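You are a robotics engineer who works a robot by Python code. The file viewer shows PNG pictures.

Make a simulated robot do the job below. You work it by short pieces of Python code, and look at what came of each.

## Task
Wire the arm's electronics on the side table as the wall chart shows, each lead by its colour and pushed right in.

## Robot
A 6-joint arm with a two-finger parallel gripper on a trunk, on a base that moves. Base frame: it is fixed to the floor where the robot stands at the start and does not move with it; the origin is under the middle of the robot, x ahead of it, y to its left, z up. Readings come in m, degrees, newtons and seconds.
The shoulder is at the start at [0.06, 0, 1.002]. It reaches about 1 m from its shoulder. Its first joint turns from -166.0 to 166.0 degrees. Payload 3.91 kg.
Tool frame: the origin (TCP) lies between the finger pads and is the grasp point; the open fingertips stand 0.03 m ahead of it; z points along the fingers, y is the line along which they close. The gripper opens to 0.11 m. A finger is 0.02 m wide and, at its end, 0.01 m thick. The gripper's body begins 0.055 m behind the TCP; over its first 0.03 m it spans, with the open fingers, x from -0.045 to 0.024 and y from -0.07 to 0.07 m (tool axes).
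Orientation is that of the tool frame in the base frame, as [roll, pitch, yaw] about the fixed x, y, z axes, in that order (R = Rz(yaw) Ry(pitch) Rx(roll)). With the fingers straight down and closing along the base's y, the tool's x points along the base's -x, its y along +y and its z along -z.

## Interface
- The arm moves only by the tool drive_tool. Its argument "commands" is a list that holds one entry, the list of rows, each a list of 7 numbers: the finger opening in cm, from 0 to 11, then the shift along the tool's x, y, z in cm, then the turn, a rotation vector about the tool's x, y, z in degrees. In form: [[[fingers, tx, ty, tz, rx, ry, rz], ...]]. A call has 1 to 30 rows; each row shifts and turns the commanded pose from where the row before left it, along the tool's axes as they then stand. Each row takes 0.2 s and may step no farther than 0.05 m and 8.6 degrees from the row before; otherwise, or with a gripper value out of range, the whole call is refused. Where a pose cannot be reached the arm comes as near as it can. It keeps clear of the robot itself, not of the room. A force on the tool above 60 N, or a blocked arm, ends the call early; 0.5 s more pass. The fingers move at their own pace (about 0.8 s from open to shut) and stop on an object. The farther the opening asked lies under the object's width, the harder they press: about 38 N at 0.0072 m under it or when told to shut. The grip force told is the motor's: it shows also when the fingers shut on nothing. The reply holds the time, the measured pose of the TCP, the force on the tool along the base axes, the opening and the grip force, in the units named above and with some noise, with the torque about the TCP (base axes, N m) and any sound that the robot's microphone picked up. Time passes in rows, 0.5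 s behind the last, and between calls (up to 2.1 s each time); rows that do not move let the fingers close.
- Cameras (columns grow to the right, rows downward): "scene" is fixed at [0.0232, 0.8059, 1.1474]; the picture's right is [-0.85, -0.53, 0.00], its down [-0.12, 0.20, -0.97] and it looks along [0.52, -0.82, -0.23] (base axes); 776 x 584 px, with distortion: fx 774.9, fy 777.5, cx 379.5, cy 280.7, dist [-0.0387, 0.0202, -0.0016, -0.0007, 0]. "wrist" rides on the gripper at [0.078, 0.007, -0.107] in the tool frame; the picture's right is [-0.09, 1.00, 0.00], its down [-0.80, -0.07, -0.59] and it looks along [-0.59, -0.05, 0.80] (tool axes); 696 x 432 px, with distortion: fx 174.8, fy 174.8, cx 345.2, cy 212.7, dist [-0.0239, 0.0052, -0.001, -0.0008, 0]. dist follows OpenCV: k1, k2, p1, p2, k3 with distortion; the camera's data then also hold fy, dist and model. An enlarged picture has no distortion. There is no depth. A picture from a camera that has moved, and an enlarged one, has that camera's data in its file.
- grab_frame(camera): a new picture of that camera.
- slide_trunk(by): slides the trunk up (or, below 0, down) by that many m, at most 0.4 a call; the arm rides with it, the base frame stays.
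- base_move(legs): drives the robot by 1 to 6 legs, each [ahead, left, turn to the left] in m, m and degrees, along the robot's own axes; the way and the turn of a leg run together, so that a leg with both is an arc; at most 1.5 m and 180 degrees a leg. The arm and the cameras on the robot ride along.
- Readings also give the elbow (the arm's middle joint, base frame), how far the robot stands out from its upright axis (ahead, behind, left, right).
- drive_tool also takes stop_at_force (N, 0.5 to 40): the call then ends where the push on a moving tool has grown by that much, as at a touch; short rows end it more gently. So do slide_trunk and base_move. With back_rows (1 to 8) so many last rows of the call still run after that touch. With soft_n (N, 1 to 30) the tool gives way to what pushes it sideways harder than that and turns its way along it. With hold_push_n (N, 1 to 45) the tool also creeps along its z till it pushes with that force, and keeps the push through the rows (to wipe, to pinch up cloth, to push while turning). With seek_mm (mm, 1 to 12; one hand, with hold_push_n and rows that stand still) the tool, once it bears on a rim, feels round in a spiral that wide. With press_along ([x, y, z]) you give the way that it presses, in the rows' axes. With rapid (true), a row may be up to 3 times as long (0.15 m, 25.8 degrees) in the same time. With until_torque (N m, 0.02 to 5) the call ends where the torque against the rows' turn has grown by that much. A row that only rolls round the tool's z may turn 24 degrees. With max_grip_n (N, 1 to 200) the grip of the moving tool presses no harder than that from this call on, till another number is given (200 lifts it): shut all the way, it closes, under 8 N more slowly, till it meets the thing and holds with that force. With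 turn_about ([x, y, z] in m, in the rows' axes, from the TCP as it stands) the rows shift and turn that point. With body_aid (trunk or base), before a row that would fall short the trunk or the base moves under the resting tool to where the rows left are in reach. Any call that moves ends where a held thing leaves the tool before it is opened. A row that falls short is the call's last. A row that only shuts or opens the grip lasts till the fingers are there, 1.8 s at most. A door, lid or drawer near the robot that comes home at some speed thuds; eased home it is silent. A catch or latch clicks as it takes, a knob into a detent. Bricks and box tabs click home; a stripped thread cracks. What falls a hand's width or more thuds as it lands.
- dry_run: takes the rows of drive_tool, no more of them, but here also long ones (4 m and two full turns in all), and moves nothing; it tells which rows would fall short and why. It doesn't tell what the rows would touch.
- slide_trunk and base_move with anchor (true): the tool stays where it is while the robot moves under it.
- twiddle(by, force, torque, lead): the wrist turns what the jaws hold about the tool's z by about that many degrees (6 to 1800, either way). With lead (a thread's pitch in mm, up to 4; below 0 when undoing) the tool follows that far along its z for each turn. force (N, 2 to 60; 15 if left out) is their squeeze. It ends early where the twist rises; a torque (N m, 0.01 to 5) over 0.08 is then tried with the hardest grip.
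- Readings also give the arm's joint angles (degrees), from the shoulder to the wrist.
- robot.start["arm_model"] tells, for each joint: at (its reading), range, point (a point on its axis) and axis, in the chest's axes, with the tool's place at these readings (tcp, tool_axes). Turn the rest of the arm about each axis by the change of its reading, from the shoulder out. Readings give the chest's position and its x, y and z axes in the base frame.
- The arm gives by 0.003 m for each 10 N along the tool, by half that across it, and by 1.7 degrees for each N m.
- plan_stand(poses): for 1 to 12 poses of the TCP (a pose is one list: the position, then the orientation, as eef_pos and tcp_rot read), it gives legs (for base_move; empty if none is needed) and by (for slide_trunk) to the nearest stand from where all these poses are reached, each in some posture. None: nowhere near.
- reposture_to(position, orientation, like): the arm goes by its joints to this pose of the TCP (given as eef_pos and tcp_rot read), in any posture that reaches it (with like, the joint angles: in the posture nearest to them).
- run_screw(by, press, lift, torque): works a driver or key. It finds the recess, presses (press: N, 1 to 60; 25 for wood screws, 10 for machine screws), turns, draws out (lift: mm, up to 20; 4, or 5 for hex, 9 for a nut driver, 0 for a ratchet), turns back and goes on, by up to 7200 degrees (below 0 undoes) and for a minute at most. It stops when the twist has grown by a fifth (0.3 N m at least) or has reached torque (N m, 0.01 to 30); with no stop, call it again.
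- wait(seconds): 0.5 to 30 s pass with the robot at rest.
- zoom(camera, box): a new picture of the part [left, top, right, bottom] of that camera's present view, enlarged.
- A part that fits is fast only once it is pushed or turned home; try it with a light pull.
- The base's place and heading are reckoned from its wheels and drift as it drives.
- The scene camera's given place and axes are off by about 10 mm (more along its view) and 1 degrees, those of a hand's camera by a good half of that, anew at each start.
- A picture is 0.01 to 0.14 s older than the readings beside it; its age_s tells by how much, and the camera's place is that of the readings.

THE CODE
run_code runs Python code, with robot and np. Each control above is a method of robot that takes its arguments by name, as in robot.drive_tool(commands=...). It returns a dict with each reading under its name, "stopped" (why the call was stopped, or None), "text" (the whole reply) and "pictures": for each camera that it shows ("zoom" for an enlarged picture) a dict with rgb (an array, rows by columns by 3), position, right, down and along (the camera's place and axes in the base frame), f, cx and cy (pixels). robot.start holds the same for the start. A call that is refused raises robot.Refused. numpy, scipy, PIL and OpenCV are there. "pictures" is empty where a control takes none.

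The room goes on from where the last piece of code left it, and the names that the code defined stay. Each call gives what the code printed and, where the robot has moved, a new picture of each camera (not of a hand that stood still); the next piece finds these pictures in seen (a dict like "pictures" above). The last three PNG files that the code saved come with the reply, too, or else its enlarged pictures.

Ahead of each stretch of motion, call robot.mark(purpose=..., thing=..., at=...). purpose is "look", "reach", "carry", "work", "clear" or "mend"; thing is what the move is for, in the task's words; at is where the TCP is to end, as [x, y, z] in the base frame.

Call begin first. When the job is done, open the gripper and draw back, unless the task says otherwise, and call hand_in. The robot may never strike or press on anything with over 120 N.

Request:
begin()

```text
The code runs in /workdir/runs/start0.
time_s: 0.0
eef_pos: [0.1281, 0.3228, 1.1316]
tcp_rot: [-180.0, 0.0, -180.0]
ft_force: [0.9, 0.7, -0.5]
wrist_torque: [0.0, 0.0, 0.01]
width: 0.1098
gripper_force: 0.2
joint angles: [-89.4, 2.9, 0.0, 94.8, 0.0, 82.3, 89.4]
elbow: [0.0568, -0.0279, 1.4339]
trunk travel left (down, up): [-0.417, 0.123]
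robot x, y, heading: [0.0004, 0.0019, -0.0]
stands out: [0.28, 0.28, 0.392, 0.28]
chest position: [0.0002, -0.0002, 1.0024]
chest axes: [[1.0, 0.0, 0.0004], [0.0, 1.0, -0.0007], [-0.0004, 0.0007, 1.0]]
at 0 s; pictures: scene, wrist
```

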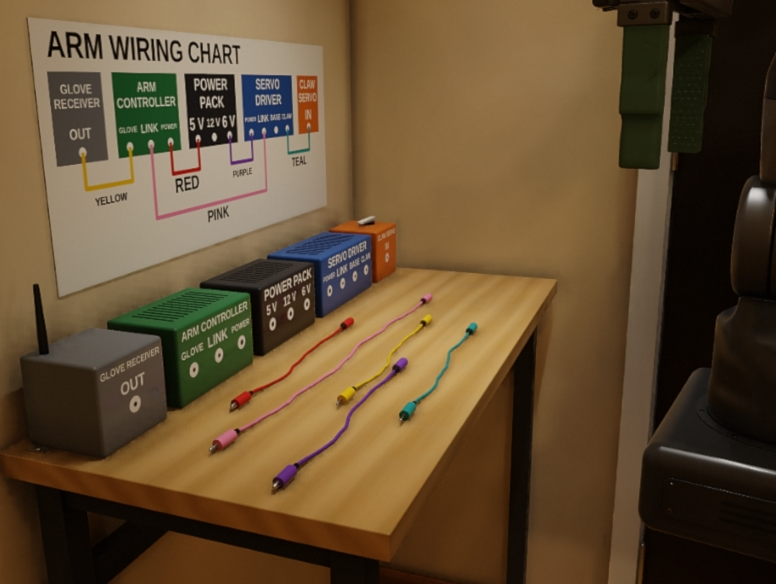

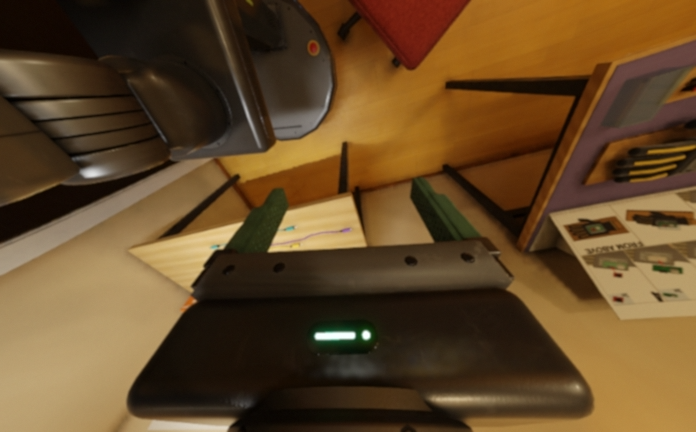

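```python
import json
print({k:v for k,v in robot.start.items() if k not in('pictures','text')})
for k,p in robot.start['pictures'].items():
    print(k,{a:b for a,b in p.items() if a!='rgb'})
r=robot.zoom(camera='scene',box=[20,10,340,260])
r=robot.zoom(camera='scene',box=[10,270,270,470])
r=robot.zoom(camera='scene',box=[200,190,440,370])
print(r['text'])
print({a:b for a,b in r['pictures']['zoom'].items() if a!='rgb'}, r['pictures']['zoom']['rgb'].shape)
```

```text
{'stopped': None, 'time_s': 0.0, 'eef_pos': [0.1281, 0.3228, 1.1316], 'tcp_rot': [-180.0, 0.0, -180.0], 'ft_force': [0.9, 0.7, -0.5], 'wrist_torque': [0.0, 0.0, 0.01], 'width': 0.1098, 'gripper_force': 0.2, 'joint angles': [-89.4, 2.9, 0.0, 94.8, 0.0, 82.3, 89.4], 'elbow': [0.0568, -0.0279, 1.4339], 'trunk travel left (down, up)': [-0.417, 0.123], 'robot x, y, heading': [0.0004, 0.0019, -0.0], 'stands out': [0.28, 0.28, 0.392, 0.28], 'chest position': [0.0002, -0.0002, 1.0024], 'chest axes': [[1.0, 0.0, 0.0004], [0.0, 1.0, -0.0007], [-0.0004, 0.0007, 1.0]], 'arm_model': {'at': [-89.45, 2.9, 0.0, 94.81, 0.0, 82.29, 89.45], 'range': [[-164.0, 164.0], [-84.0, 118.0], [0.0, 0.0], [2.0, 152.0], [-164.0, 164.0], [-115.0, 115.0], [-172.0, 172.0]], 'point': [[0.0603, -0.0005, -0.1799], [0.0604, -0.0007, 0.0001], [0.0605, 0.0058, 0.1289], [0.0603, -0.0291, 0.4321], [0.0613, 0.0784, 0.3671], [0.1288, 0.3204, 0.3344], [0.1287, 0.3204, 0.2644]], 'axis': [[-0.0004, 0.0007, -1.0], [-1.0, 0.0096, 0.0004], [0.0, 0.0, 0.0], [-1.0, 0.0096, 0.0004], [0.0095, 0.991, -0.1335], [-1.0, 0.0096, 0.0004], [-0.0004, 0.0007, -1.0]], 'slides': [False, False, False, False, False, False, False], 'tcp': [0.1287, 0.3205, 0.1294], 'tool_axes': [[-1.0, 0.0, 0.0004], [0.0, 1.0, 0.0007], [-0.0004, 0.0007, -1.0]]}}
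scene {'position': array([0.0232, 0.8059, 1.1474]), 'right': array([-0.8482, -0.5297,  0.    ]), 'down': array([-0.1231,  0.1972, -0.9726]), 'along': array([ 0.5152, -0.8249, -0.2325]), 'f': 774.9, 'cx': 379.5, 'cy': 280.7, 'fy': 777.5, 'dist': array([-0.0387,  0.0202, -0.0016, -0.0007,  0.    ]), 'model': 'radial', 'age_s': 0.086}
wrist {'position': array([0.0489, 0.3288, 1.2371]), 'right': array([ 8.94e-02,  9.96e-01, -1.00e-04]), 'down': array([ 0.8011, -0.0718,  0.5941]), 'along': array([ 0.5918, -0.0532, -0.8044]), 'f': 174.8, 'cx': 345.2, 'cy': 212.7, 'fy': 174.8, 'dist': array([-0.0239,  0.0052, -0.001 , -0.0008,  0.    ]), 'model': 'radial', 'age_s': 0.032}
3.23 times; it has an f, cx and cy of its own
{'position': array([0.0232, 0.8059, 1.1474]), 'right': array([-0.8482, -0.5297,  0.    ]), 'down': array([-0.1231,  0.1972, -0.9726]), 'along': array([ 0.5152, -0.8249, -0.2325]), 'f': 2500.0, 'cx': 580.4, 'cy': 293.6, 'age_s': 0.086} (584, 776, 3)
at 0 s; pictures: 002_zoom.png, 003_zoom.png, 004_zoom.png
```

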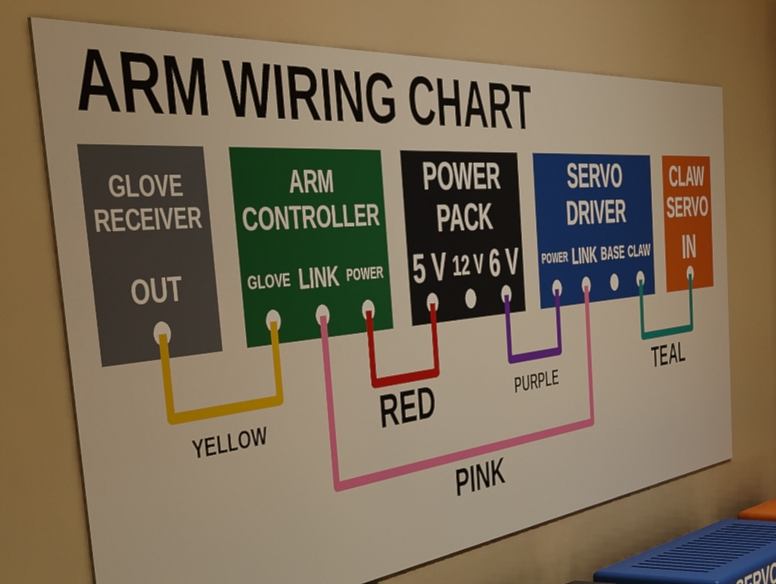

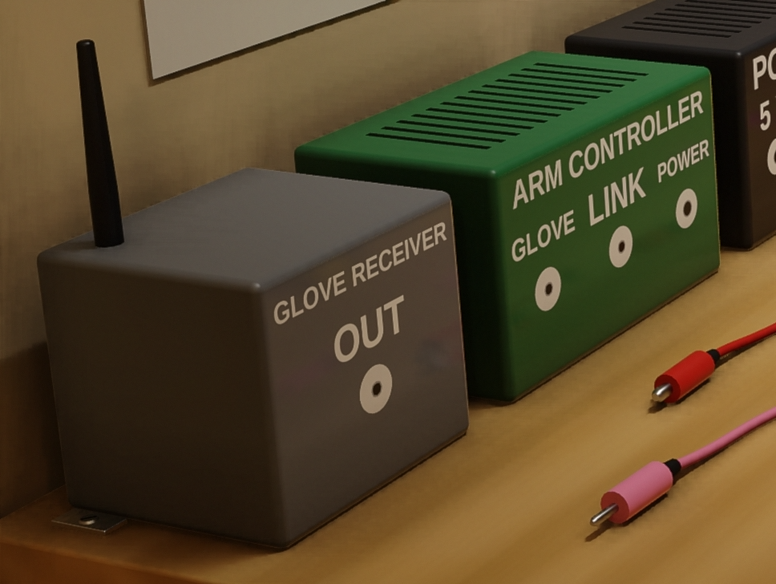

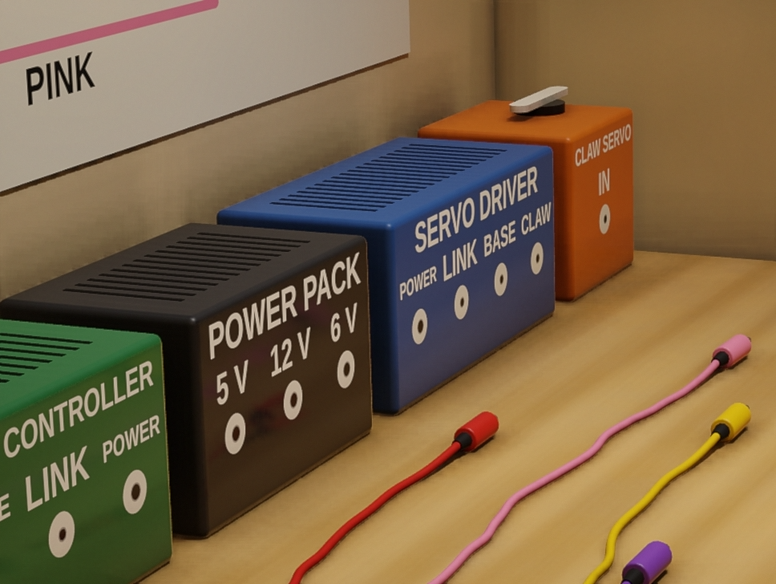

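```python
z1=robot.zoom(camera='scene',box=[190,350,430,510])['pictures']['zoom']
z2=robot.zoom(camera='scene',box=[320,270,500,400])['pictures']['zoom']
z3=robot.zoom(camera='wrist',box=[110,160,390,330])['pictures']['zoom']
for z in (z1,z2,z3): print({a:b for a,b in z.items() if a!='rgb'}, z['rgb'].shape)
```

```text
{'position': array([0.0232, 0.8059, 1.1474]), 'right': array([-0.8482, -0.5297,  0.    ]), 'down': array([-0.1231,  0.1972, -0.9726]), 'along': array([ 0.5152, -0.8249, -0.2325]), 'f': 2491.2, 'cx': 612.6, 'cy': -189.3, 'age_s': 0.086} (584, 776, 3)
{'position': array([0.0232, 0.8059, 1.1474]), 'right': array([-0.8482, -0.5297,  0.    ]), 'down': array([-0.1231,  0.1972, -0.9726]), 'along': array([ 0.5152, -0.8249, -0.2325]), 'f': 3332.6, 'cx': 256.1, 'cy': 58.2, 'age_s': 0.086} (584, 776, 3)
{'position': array([0.0489, 0.3288, 1.2371]), 'right': array([ 8.94e-02,  9.96e-01, -1.00e-04]), 'down': array([ 0.8011, -0.0718,  0.5941]), 'along': array([ 0.5918, -0.0532, -0.8044]), 'f': 424.4, 'cx': 585.5, 'cy': 135.3, 'age_s': 0.032} (434, 696, 3)
at 0 s; pictures: 005_zoom.png, 006_zoom.png, 007_zoom.png
```

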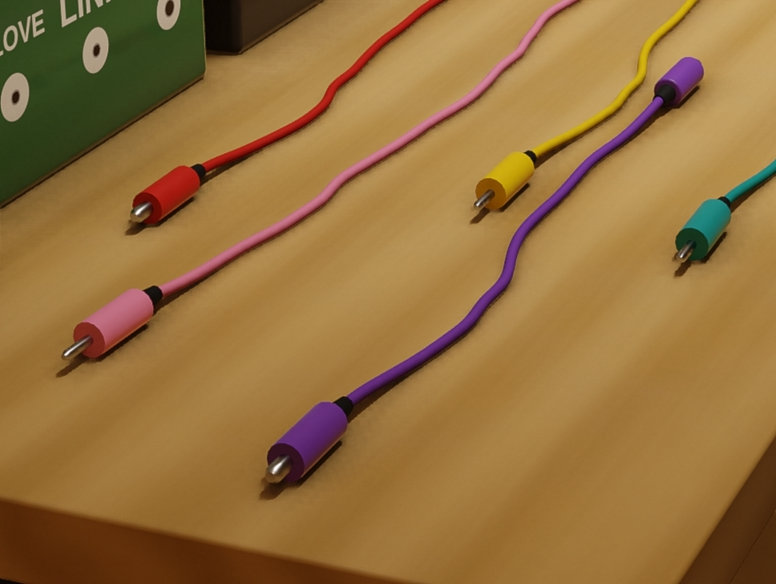

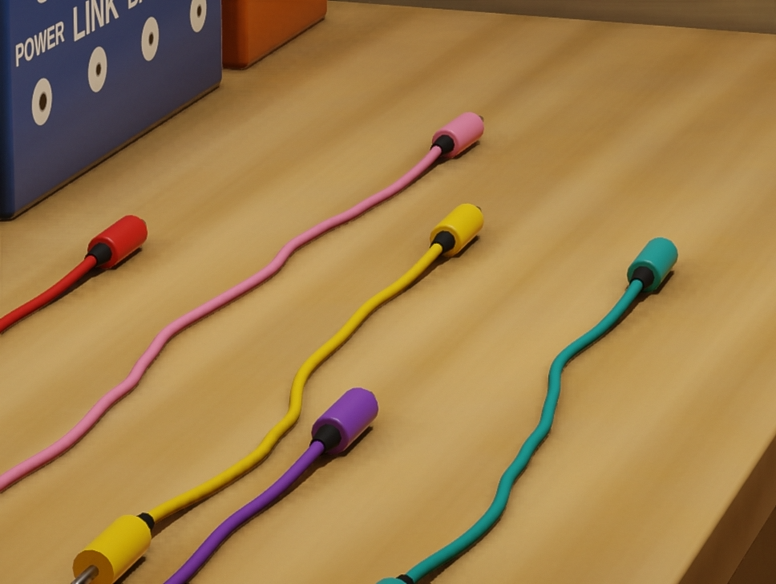

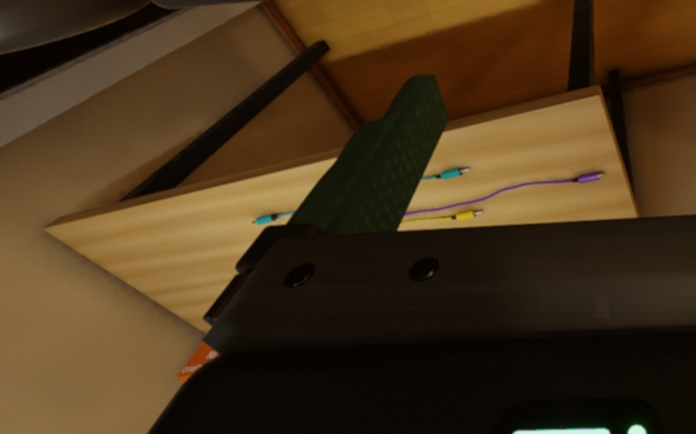

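```python
import cv2
from scipy.spatial.transform import Rotation as Rot
from PIL import Image
def ray(p,u,v):
    if 'dist' in p:
        K=np.array([[p['f'],0,p['cx']],[0,p.get('fy',p['f']),p['cy']],[0,0,1]])
        x,y=cv2.undistortPointsIter(np.array([[[u,v]]],float),K,np.array(p['dist']),None,None,(3,100,1e-9))[0,0]
    else:
        x,y=(u-p['cx'])/p['f'],(v-p['cy'])/p['f']
    d=x*p['right']+y*p['down']+p['along']
    return np.array(p['position']),d/np.linalg.norm(d)
def proj(p,X):
    d=np.array(X)-p['position']
    c=np.array([d@p['right'],d@p['down'],d@p['along']])
    if 'dist' in p:
        K=np.array([[p['f'],0,p['cx']],[0,p.get('fy',p['f']),p['cy']],[0,0,1]])
        return cv2.projectPoints(c[None],np.zeros(3),np.zeros(3),K,np.array(p['dist']))[0][0,0]
    return np.array([p['cx']+p['f']*c[0]/c[2],p['cy']+p['f']*c[1]/c[2]])
def tri(*rays):
    A=np.zeros((3,3));b=np.zeros(3)
    for o,d in rays:
        M=np.eye(3)-np.outer(d,d);A+=M;b+=M@o
    X=np.linalg.solve(A,b)
    return X,[float(np.linalg.norm(np.cross(X-o,d))) for o,d in rays]
def onz(p,u,v,z):
    o,d=ray(p,u,v);return o+d*(z-o[2])/d[2]
np.set_printoptions(precision=4,suppress=True)
S0=robot.start['pictures']['scene'];W0=robot.start['pictures']['wrist']
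print(tri(ray(S0,390,537),ray(z3,601,93)))
print(tri(ray(S0,557,280),ray(z3,45,228)))
print('purple',tri(ray(z1,308,440),ray(z3,588,177)))
print('yellow',tri(ray(z1,505,180),ray(z3,465,214)))
print('teal',tri(ray(z1,703,229),ray(z3,451,173)))
print('teal2',tri(ray(z2,653,263),ray(z3,264,219)))
zz=robot.zoom(camera='scene',box=[0,420,440,584])['pictures']['zoom']
zz2=robot.zoom(camera='scene',box=[500,0,776,584])['pictures']['zoom']
```

```text
(array([0.3125, 0.3241, 0.7981]), [0.0015229709304796766, 0.0015229709304798492])
(array([ 0.4555, -0.4903,  0.8269]), [0.007182562257377364, 0.007182562257377387])
purple (array([0.4418, 0.2975, 0.8039]), [0.002409778546604118, 0.002409778546604246])
yellow (array([0.4989, 0.1114, 0.8063]), [0.004492135521769484, 0.004492135521769736])
teal (array([0.4157, 0.1142, 0.808 ]), [0.0034763095539016124, 0.0034763095539016])
teal2 (array([ 0.4747, -0.1777,  0.8162]), [0.005823924173529985, 0.005823924173529889])
at 0 s; pictures: 008_zoom.png, 009_zoom.png
```

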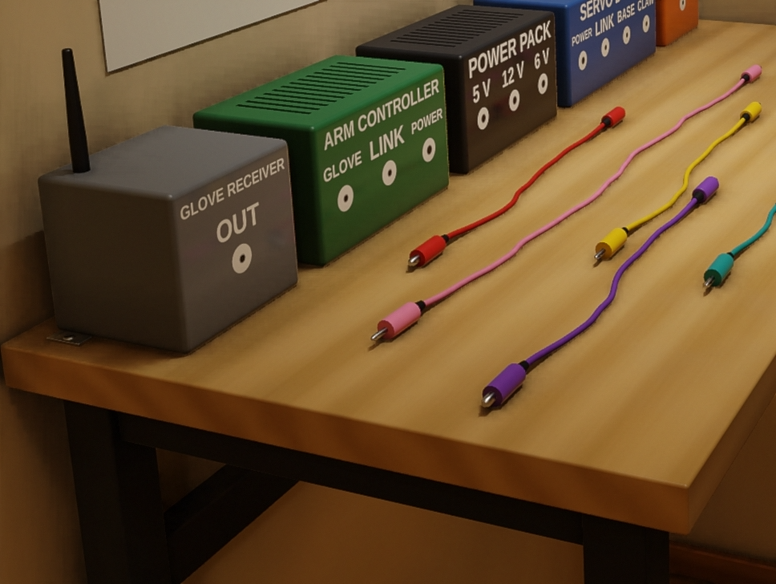

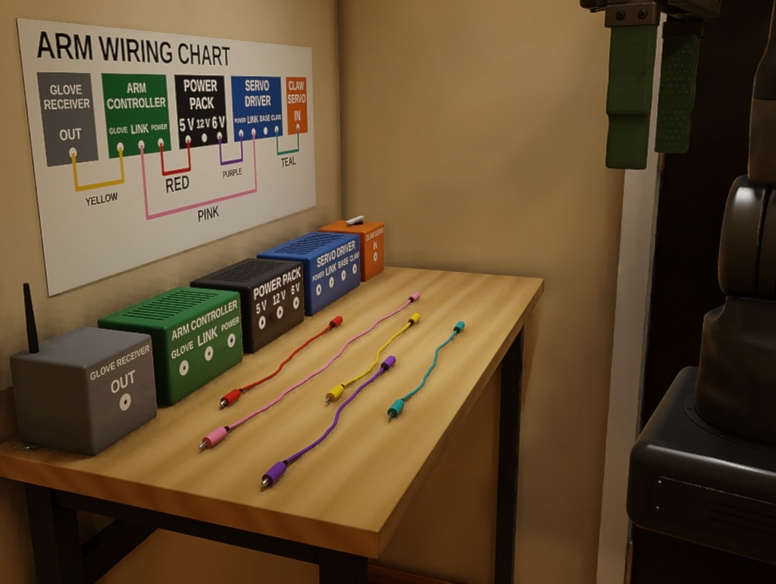

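```python
import glob,os
print(os.listdir('.'))
ZA=robot.zoom(camera='scene',box=[10,270,270,470])['pictures']['zoom']
ZB=robot.zoom(camera='scene',box=[200,190,440,370])['pictures']['zoom']
zt=0.797
for n,p,u,v in [('tab near right',zz,689,488),('tab near left',zz,2,345),('tab far right',S0,557,280),('gray fl',ZA,284,549),('gray fr',ZA,468,433),('gray bl',ZA,68,505),('green fl',ZA,510,404),('green fr',ZA,719,271),('black fl',ZB,206,539),('black fr',ZB,371,432),('blue fl',ZB,394,414),('blue fr',ZB,555,315),('or fl',ZB,571,301),('or fr',ZB,633,264)]:
    print(n,onz(p,u,v,zt))
for n,p,u,v in [('red1',z1,167,194),('pink1',z1,114,322),('pur1',z1,308,440),('yel1',z1,505,180),('teal1',z1,703,229),('red2',z2,118,240),('pink2',z2,459,135),('yel2',z2,457,230),('pur2',z2,346,420),('teal2',z2,653,263)]:
    print(n,onz(p,u,v,zt+.008))
```

```text
['now.json', '.link', '.new', '.mark', '.shown', 'printed.txt', 'pics']
tab near right [0.3161 0.3197 0.797 ]
tab near left [0.7291 0.4019 0.797 ]
tab far right [ 0.5079 -0.6258  0.797 ]
gray fl [0.6288 0.3537 0.797 ]
gray fr [0.6493 0.2517 0.797 ]
gray bl [0.7224 0.3718 0.797 ]
green fl [0.6565 0.2229 0.797 ]
green fr [0.6903 0.0595 0.797 ]
black fl [0.6964 0.03   0.797 ]
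black fr [ 0.7323 -0.1359  0.797 ]
blue fl [ 0.7414 -0.1674  0.797 ]
blue fr [ 0.7838 -0.384   0.797 ]
or fl [ 0.7944 -0.4183  0.797 ]
or fr [ 0.8141 -0.5235  0.797 ]
red1 [0.6038 0.1789 0.805 ]
pink1 [0.5459 0.2683 0.805 ]
pur1 [0.4441 0.2973 0.805 ]
yel1 [0.5082 0.1034 0.805 ]
teal1 [0.4244 0.1043 0.805 ]
red2 [ 0.675 -0.144  0.805]
pink2 [ 0.642  -0.3393  0.805 ]
yel2 [ 0.5777 -0.2198  0.805 ]
pur2 [ 0.5083 -0.0223  0.805 ]
teal2 [ 0.4996 -0.2202  0.805 ]
at 0 s; pictures: 010_zoom.png, 011_zoom.png
```

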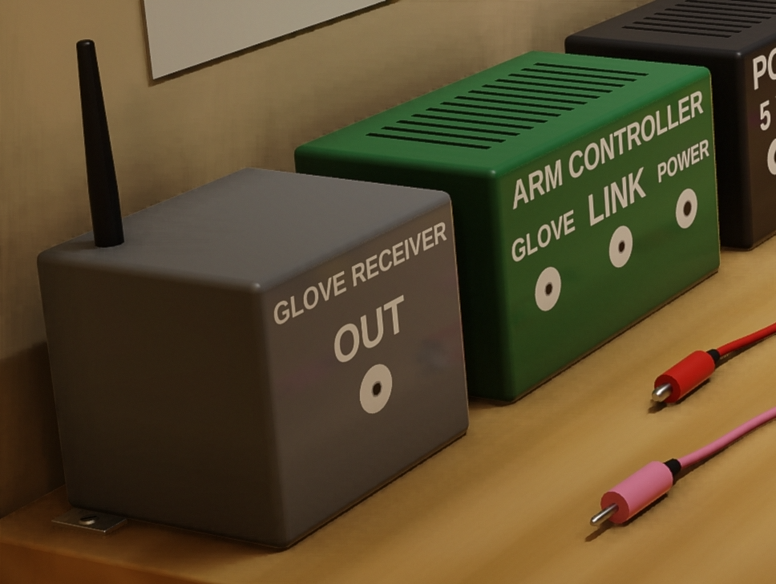

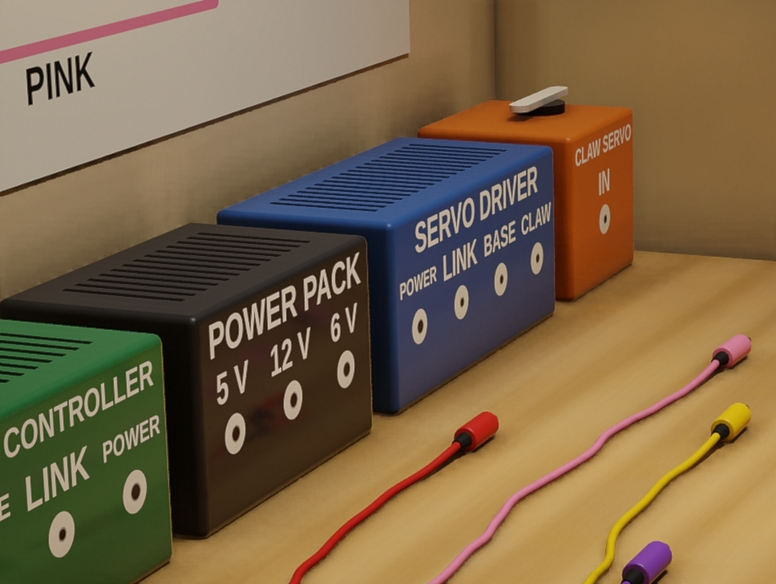

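```python
def zoom_at(cam,u,v,k=6):
    W,H=(776,584) if cam=='scene' else (696,432)
    w,h=W/k/2,H/k/2
    u=min(max(u,w),W-w);v=min(max(v,h),H-h)
    return robot.zoom(camera=cam,box=[int(round(u-w)),int(round(v-h)),int(round(u+w)),int(round(v+h))])['pictures']['zoom']
G0=zoom_at('scene',665,90,3.2)
P1=zoom_at('scene',240,425,6)
GW=zoom_at('wrist',345,220,2.2)
for z in (G0,P1,GW): print({a:b for a,b in z.items() if a in('f','cx','cy')})
```

```text
{'f': 2437.8, 'cx': -487.3, 'cy': 891.3}
{'f': 4582.0, 'cx': 1215.9, 'cy': -562.5}
{'f': 376.3, 'cx': 347.3, 'cy': 200.1}
at 0 s; pictures: 012_zoom.png, 013_zoom.png, 014_zoom.png
```

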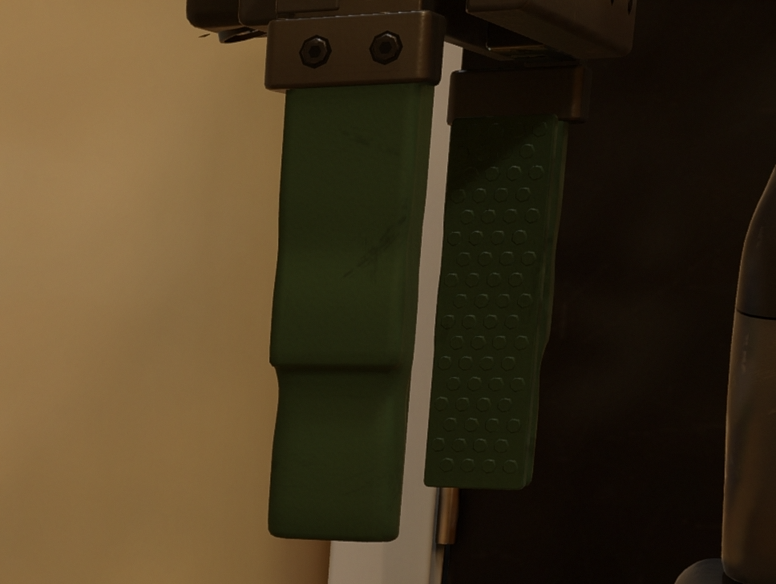

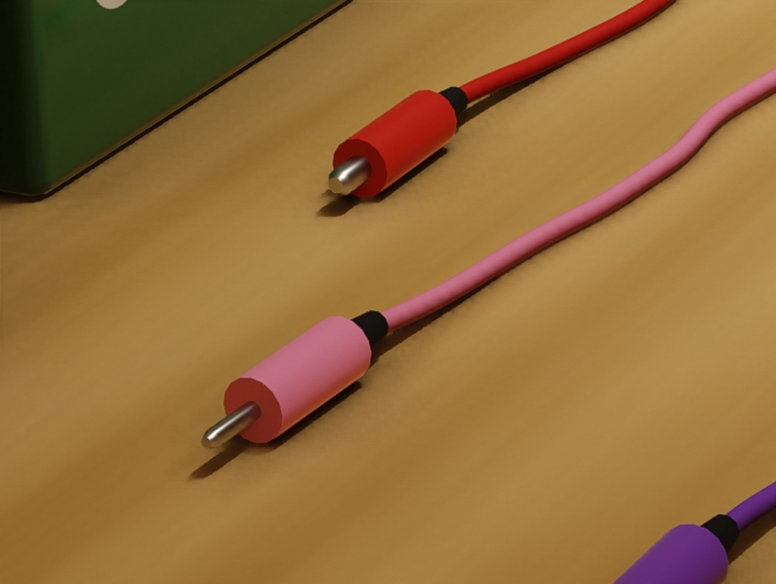

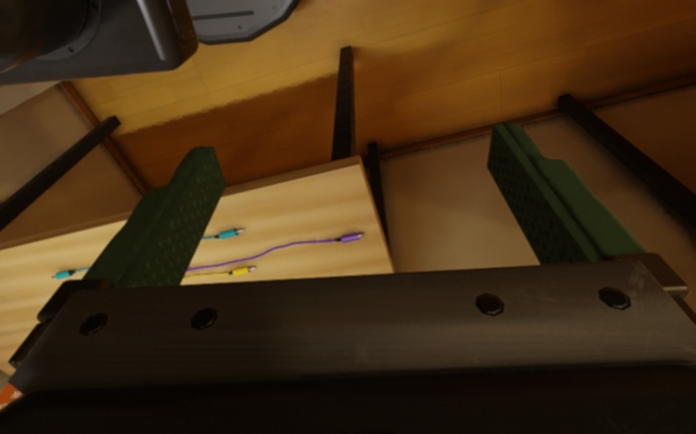

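```python
def pose(r):
    return np.array(r['eef_pos']),Rot.from_euler('xyz',r['tcp_rot'],degrees=True).as_matrix()
p0,R0=pose(robot.start)
for y in (0.055,0.065,-0.055,-0.065):
    for x in (-0.01,0.01):
        X=p0+R0@np.array([x,y,0.03])
        print(x,y,proj(G0,X),proj(GW,X))
A=onz(ZA,284,549,zt);B=onz(ZB,633,264,zt)
U=(B-A)/np.linalg.norm(B-A);N=np.array([-U[1],U[0],0]);print(U,N)
def onface(p,u,v):
    o,d=ray(p,u,v);return o+d*((A-o)@N)/(d@N)
for n,p,u,v in [('gray top l',ZA,260,286),('gray top r',ZA,450,193),('green top l',ZA,495,172),('green top r',ZA,711,68),('black tl',ZB,194,320),('black tr',ZB,366,237),('blue tl',ZB,389,224),('blue tr',ZB,553,148),('or tr',ZB,632,108),
 ('OUT',ZA,376,388),('GLOVE',ZA,548,289),('LINK',ZA,621,246),('POWER',ZA,687,208),('5V',ZB,235,434),('12V',ZB,293,400),('6V',ZB,346,369),('SP',ZB,420,326),('SL',ZB,461,302),('SB',ZB,501,279),('SC',ZB,537,258),('IN',ZB,605,219)]:
    X=onface(p,u,v);print(n,X,round((X-A)@U,4),round(X[2]-zt,4))
r=robot.grab_frame(camera='scene');print(r.keys());print(r['text'])
```

```text
-0.01 0.055 [257.9353 579.9625] [481.5575 170.4064]
0.01 0.055 [376.753  586.7324] [487.776  127.1022]
-0.01 0.065 [241.6223 585.3614] [505.6324 168.6038]
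0.01 0.065 [362.4478 592.407 ] [513.8143 124.9973]
-0.01 -0.055 [402.8019 532.0178] [226.9789 189.4683]
0.01 -0.055 [503.1683 536.5862] [213.2907 149.291 ]
-0.01 -0.065 [413.4741 528.4858] [204.7278 191.1344]
0.01 -0.065 [512.4373 532.9094] [189.3738 151.2244]
[ 0.2067 -0.9784  0.    ] [0.9784 0.2067 0.    ]
gray top l [0.6288 0.3538 0.892 ] -0.0001 0.095
gray top r [0.6505 0.2513 0.8931] 0.1047 0.0961
green top l [0.6564 0.2231 0.893 ] 0.1336 0.096
green top r [0.6912 0.0584 0.8939] 0.3018 0.0969
black tl [0.6968 0.0321 0.8939] 0.3287 0.0969
black tr [ 0.732  -0.1348  0.8948] 0.4993 0.0978
blue tl [ 0.7376 -0.161   0.8959] 0.5261 0.0989
blue tr [ 0.7846 -0.3835  0.8956] 0.7535 0.0986
or tr [ 0.8134 -0.5201  0.8975] 0.8931 0.1005
OUT [0.64   0.3008 0.8347] 0.0541 0.0377
GLOVE [0.6628 0.1931 0.8348] 0.1642 0.0378
LINK [0.6742 0.1388 0.8352] 0.2197 0.0382
POWER [0.6858 0.0843 0.8352] 0.2754 0.0382
5V [0.7035 0.0004 0.8351] 0.3612 0.0381
12V [ 0.7151 -0.0548  0.8354] 0.4175 0.0384
6V [ 0.7268 -0.1099  0.8357] 0.4739 0.0387
SP [ 0.7449 -0.1957  0.836 ] 0.5616 0.039
SL [ 0.756  -0.2485  0.8362] 0.6155 0.0392
SB [ 0.7678 -0.304   0.8363] 0.6723 0.0393
SC [ 0.7792 -0.3579  0.8365] 0.7273 0.0395
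IN [ 0.8031 -0.4712  0.8366] 0.8431 0.0396
dict_keys(['stopped', 'text', 'taken', 'pictures'])
taken
at 0 s; pictures: none, as the robot has not moved
```

```python
from scipy import ndimage as ndi
def nrm(p,u,v):
    o,d=ray(p,u,v)
    M=np.array([p['right'],p['down'],p['along']]).T
    c=np.linalg.solve(M,d);return c[:2]/c[2]
def n2pix(p,xy):
    if 'dist' in p:
        K=np.array([[p['f'],0,p['cx']],[0,p.get('fy',p['f']),p['cy']],[0,0,1]])
        return cv2.projectPoints(np.array([[xy[0],xy[1],1.0]]),np.zeros(3),np.zeros(3),K,np.array(p['dist']))[0][0,0]
    return np.array([p['cx']+p['f']*xy[0],p['cy']+p['f']*xy[1]])
def ring(p,u,v,rad):
    g=p['rgb'].astype(float).min(2); g=ndi.gaussian_filter(g,0.7)
    u0,v0=int(round(u)),int(round(v));rad=int(rad)
    x0,y0=max(u0-rad,0),max(v0-rad,0)
    sub=g[y0:v0+rad+1,x0:u0+rad+1]
    big=cv2.resize(sub,None,fx=4,fy=4,interpolation=cv2.INTER_CUBIC)
    hi=np.percentile(sub,97);lo=np.percentile(sub,35)
    m=(big>(hi+lo)/2).astype(np.uint8)
    cs,_=cv2.findContours(m,cv2.RETR_EXTERNAL,cv2.CHAIN_APPROX_NONE)
    best=None
    for c in cs:
        if len(c)<40: continue
        e=cv2.fitEllipse(c);ar=cv2.contourArea(c);q=ar/(np.pi*e[1][0]*e[1][1]/4)
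        cu,cv_=(e[0][0]+.5)/4-.5+x0,(e[0][1]+.5)/4-.5+y0
        d=np.hypot(cu-u,cv_-v)
        if abs(q-1)<0.05 and (best is None or d<best[0]): best=(d,cu,cv_,e[1][0]/4,e[1][1]/4,e[2],q)
    return best
names=['OUT','GLOVE','LINK','POWER','5V','12V','6V','SP','SL','SB','SC','IN']
guess=[(ZA,376,388),(ZA,548,289),(ZA,621,246),(ZA,687,208),(ZB,235,434),(ZB,293,400),(ZB,346,369),(ZB,420,326),(ZB,461,302),(ZB,501,279),(ZB,537,258),(ZB,605,219)]
sockS={};sockZ={}
for n,(p,u,v) in zip(names,guess):
    xy=nrm(p,u,v);z=zoom_at('scene',*n2pix(S0,xy),6);sockZ[n]=z
    b=ring(z,*n2pix(z,xy),70 if n in names[:4] else 48)
    sockS[n]=(nrm(z,b[1],b[2]),b[3]/z['f'],b[4]/z['f'])
    print(n,np.round(b,2),sockS[n])
Image.fromarray(sockZ['OUT']['rgb']).save('a.png');Image.fromarray(sockZ['POWER']['rgb']).save('b.png');Image.fromarray(sockZ['SC']['rgb']).save('c.png')
```

```text
OUT [  1.02 386.95 293.14  62.33 102.73  14.94   1.  ] (array([-0.3168,  0.1594]), 0.01355172198924796, 0.02233632483012076)
GLOVE [  1.12 388.38 289.24  50.27  90.31  10.91   1.  ] (array([-0.2401,  0.1149]), 0.010959337012959891, 0.019687683190624184)
LINK [  0.94 388.34 291.95  45.54  85.56   9.52   1.  ] (array([-0.2076,  0.096 ]), 0.009908001798753676, 0.018615762494696708)
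POWER [  1.43 388.76 291.15  41.78  81.48   8.68   1.  ] (array([-0.1783,  0.0791]), 0.009071125313940524, 0.017690639105749646)
5V [  1.87 388.76 288.04  36.42  76.23   7.17   1.  ] (array([-0.1382,  0.0558]), 0.007836505417046419, 0.016401592814158247)
12V [  1.23 387.67 291.76  33.46  72.88   6.62   1.  ] (array([-0.115 ,  0.0423]), 0.007195235770014292, 0.01567022877394465)
6V [  0.79 386.92 291.86  30.77  69.44   6.15   1.  ] (array([-0.0939,  0.0301]), 0.006664762420112315, 0.015039124233123905)
SP [  1.09 388.94 292.94  27.34  66.04   5.25   1.  ] (array([-0.0644,  0.0129]), 0.00587029762123077, 0.01418172380078402)
SL [  0.62 388.31 289.61  25.63  63.63   5.09   1.  ] (array([-0.0477,  0.0032]), 0.005504684990519151, 0.013662828640678852)
SB [  1.09 386.53 292.04  23.48  60.9    4.7    1.  ] (array([-0.032 , -0.0059]), 0.0050781856780518055, 0.01317277764386031)
SC [  0.76 387.29 291.86  22.18  58.95   4.62   1.  ] (array([-0.0175, -0.0143]), 0.004796553789503118, 0.012751009076826634)
IN [  1.59 387.33 290.93  19.03  54.64   4.21   1.  ] (array([ 0.0095, -0.03  ]), 0.004115398102437019, 0.01181892109699021)
at 0 s; pictures: a.png, b.png, c.png
```

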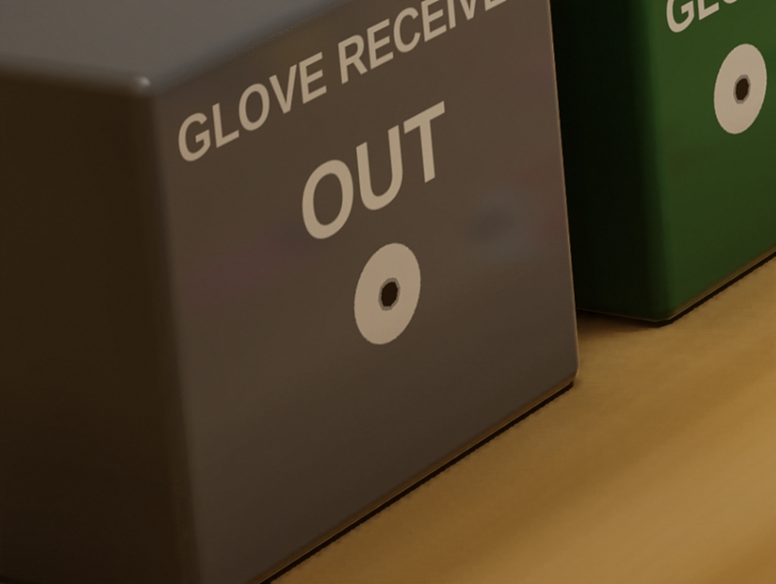

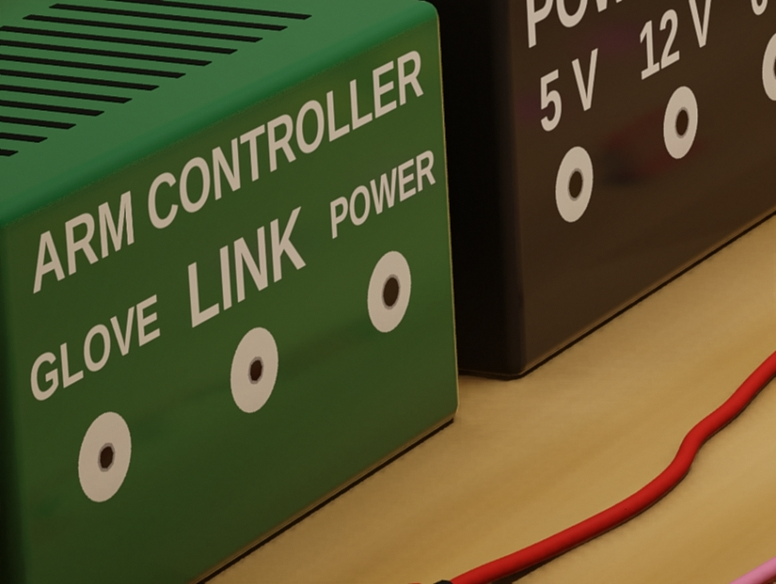

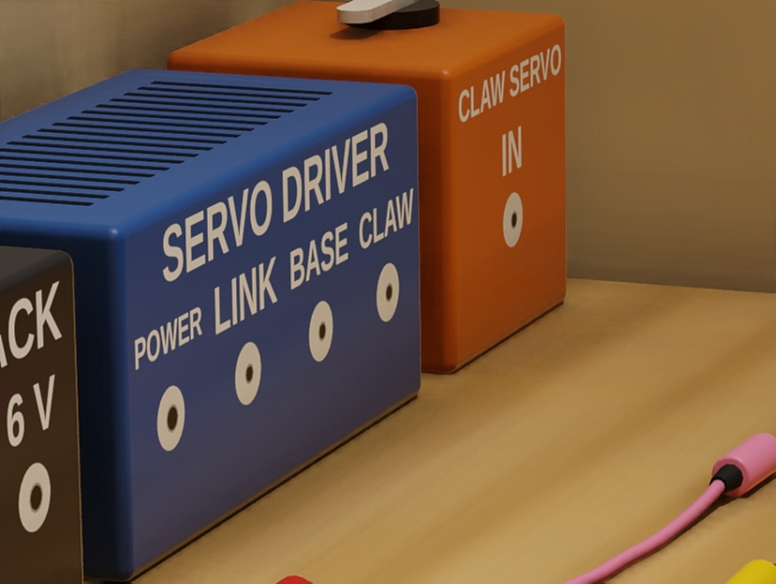

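```python
def crop(p,u,v,h=60,k=3,gain=1.0):
    a=np.pad(p['rgb'],((h,h),(h,h),(0,0)));u=int(u);v=int(v)
    s=a[v:v+2*h,u:u+2*h].astype(float)*gain
    s=cv2.resize(np.clip(s,0,255).astype(np.uint8),None,fx=k,fy=k,interpolation=cv2.INTER_CUBIC)
    for t in range(-h,h):
        if (u+t)%20==0:
            x=int((t+h+.5)*k);cv2.line(s,(x,0),(x,8),(255,255,255),1);cv2.putText(s,str(u+t),(x-12,20),0,.35,(255,255,255),1)
        if (v+t)%20==0:
            y=int((t+h+.5)*k);cv2.line(s,(0,y),(8,y),(255,255,255),1);cv2.putText(s,str(v+t),(10,y+4),0,.35,(255,255,255),1)
    return s
C1=zoom_at('scene',390,535);C2=zoom_at('scene',557,280);C3=zoom_at('scene',60,452)
```

```text
at 0 s; pictures: 028_zoom.png, 029_zoom.png, 030_zoom.png
```

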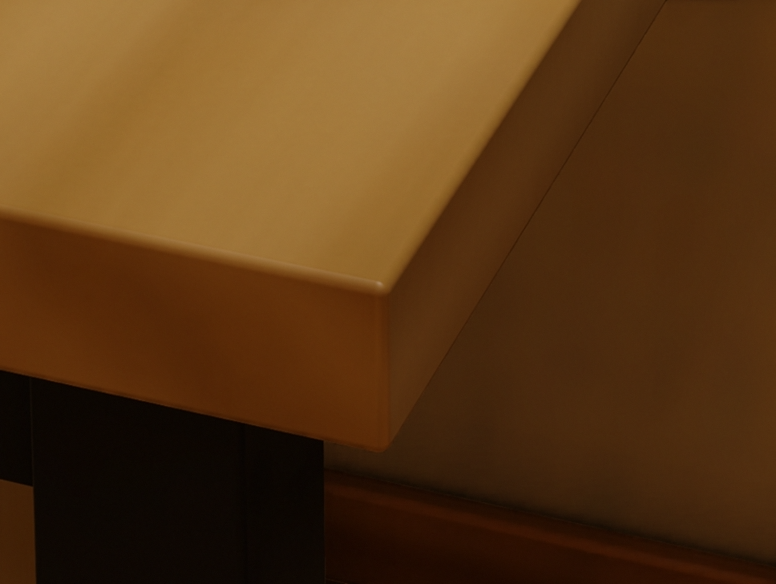

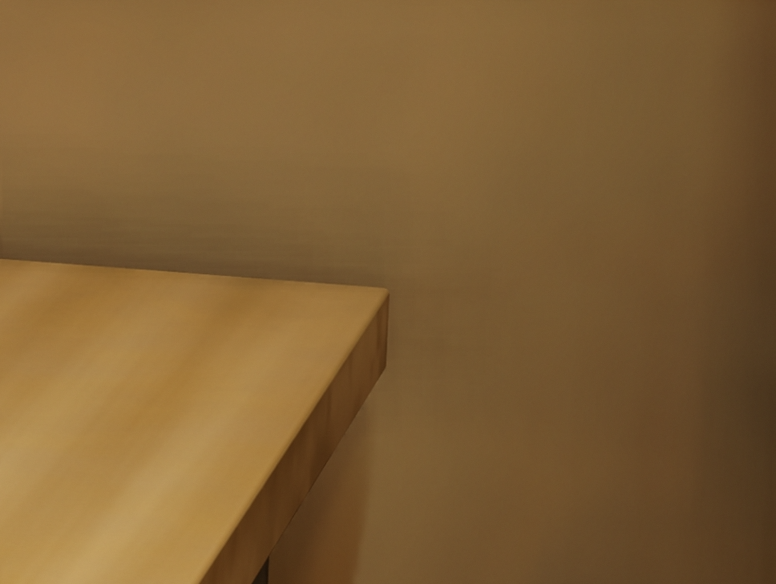

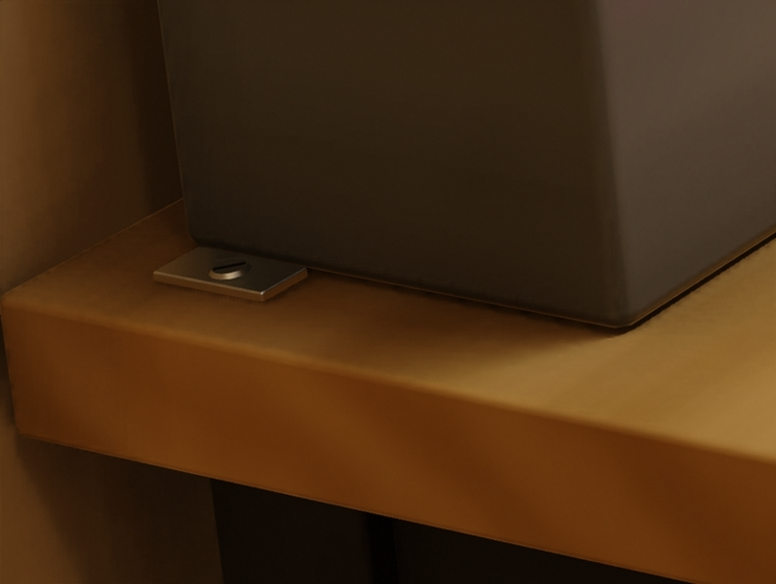

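```python
from scipy.optimize import least_squares
CH=robot.zoom(camera='scene',box=[20,10,340,260])['pictures']['zoom']
def camR(p):
    M=np.array([p['right'],p['down'],p['along']]).T
    u,s,vt=np.linalg.svd(M);return u@vt
def pj(C,R,X):
    c=R.T@(np.array(X)-C);return c[:2]/c[2]
def Rz(a): return Rot.from_euler('z',a,degrees=True).as_matrix()
def su(s,g1,g2): return np.cumsum([0,g2,s,s,g1,s,s,g1,s,s,s,g2])
def res(v,s=0.052):
    C=v[:3];R=Rot.from_rotvec(v[3:6]).as_matrix()
    g1,g2,hs,xa,xb,ya,yb,t,xc,y1,y2,h1,h2,e1,e2,e3,e4=v[6:]
    out=[]
    for n,u in zip(names,su(s,g1,g2)): out+=list((pj(C,R,[0,-u,hs])-sockS[n][0])/5e-5)
    for X,p,a,b,sg in [([xa,ya,0],C1,385,291,3),([xa,ya,-t],C1,387,454,3),([xa,yb,0],C2,390,289,2),([xa,yb,-t],C2,386,373,2),([xb,ya,0],C3,0,298,3),([xb,ya,-t],C3,16,436,3),([e1,yb,0],C2,0,260,2),
        ([xc,y1,h2],CH,29,17,1),([xc,y2,h2],CH,722,88,1),([xc,y2,h1],ZB,409,53,1),([xc,y1,h1],ZA,152,80,1),([0,e2,0],sockZ['OUT'],575,385,3),([0,e3,0],sockZ['POWER'],455,421,3),([0,e4,0],sockZ['SC'],418,398,3)]:
        out+=list((pj(C,R,X)-nrm(p,a,b))*p['f']/sg)
    return np.array(out)
Rt=Rz(11.9);O=np.array([0.64,0.3008,zt])
v0=np.r_[Rt.T@(S0['position']-O),Rot.from_matrix(Rt.T@camR(S0)).as_rotvec(),.082,.105,.036,-.31,.1,.08,-.87,.03,.1,0,-.7,.15,.42,-.1,-.05,-.25,-.7]
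f=least_squares(res,v0,x_scale='jac');print(f.x,np.round(f.fun,1))
CsT=f.x[:3];RsT=Rot.from_rotvec(f.x[3:6]).as_matrix();fit0=f.x.copy()
print(Rot.from_matrix(camR(S0)@RsT.T).as_euler('xyz',degrees=True))
print([round(sockS[n][2]*(RsT.T@(np.array([0,-u,f.x[8]])-CsT))[2],5) for n,u in zip(names,su(.052,*f.x[6:8]))])
PZ={}
pg={'red1':(z1,167,194),'pink1':(z1,114,322),'pur1':(z1,308,440),'yel1':(z1,505,180),'teal1':(z1,703,229),'red2':(z2,118,240),'pink2':(z2,459,135),'pur2':(z2,346,420),'yel2':(z2,457,230),'teal2':(z2,653,263)}
for n,(p,u,v) in pg.items(): PZ[n]=zoom_at('scene',*n2pix(S0,nrm(p,u,v)),6)
WA=zoom_at('wrist',315,228,6)
Image.fromarray(np.vstack([np.hstack([crop(PZ[n],388,292,100,2) for n in list(pg)[i:i+3]]) for i in (0,3,6)])).save('a.png')
Image.fromarray(WA['rgb']).save('b.png')
```

```text
[ -0.4859   0.5891   0.3415  -0.4084   2.2742  -1.7786   0.0815   0.1044
   0.0371  -0.3011   0.1062   0.0772  -0.8198   0.0252 -42.6825  44.1552
  92.6231  15.2408  -4.6868  -0.1812  -0.0483  -0.233   -0.6531] [-0.5 -0.2  3.9 -2.   0.3  0.1 -2.2  0.9  2.  -1.4 -3.1  2.  -5.9  2.3
 -5.5  3.4  1.4 -1.1  3.4 -1.3  7.7 -3.7 -0.8  1.1  3.4  0.3  2.9  1.3
 -4.6 -0.9 -4.6 -3.7 -0.7  1.2  0.2  1.4  0.1 -1.1  2.6 -1.9  0.8  3.
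 -0.5  1.2 -2.4 -0.5  0.2  0.3 -0.  -0.  -0.3 -0.4]
[-0.531   0.1586 11.3597]
[np.float64(0.01731), np.float64(0.01712), np.float64(0.01707), np.float64(0.01706), np.float64(0.01703), np.float64(0.01701), np.float64(0.01703), np.float64(0.01711), np.float64(0.01713), np.float64(0.01714), np.float64(0.01719), np.float64(0.01705)]
at 0 s; pictures: a.png, b.png
```

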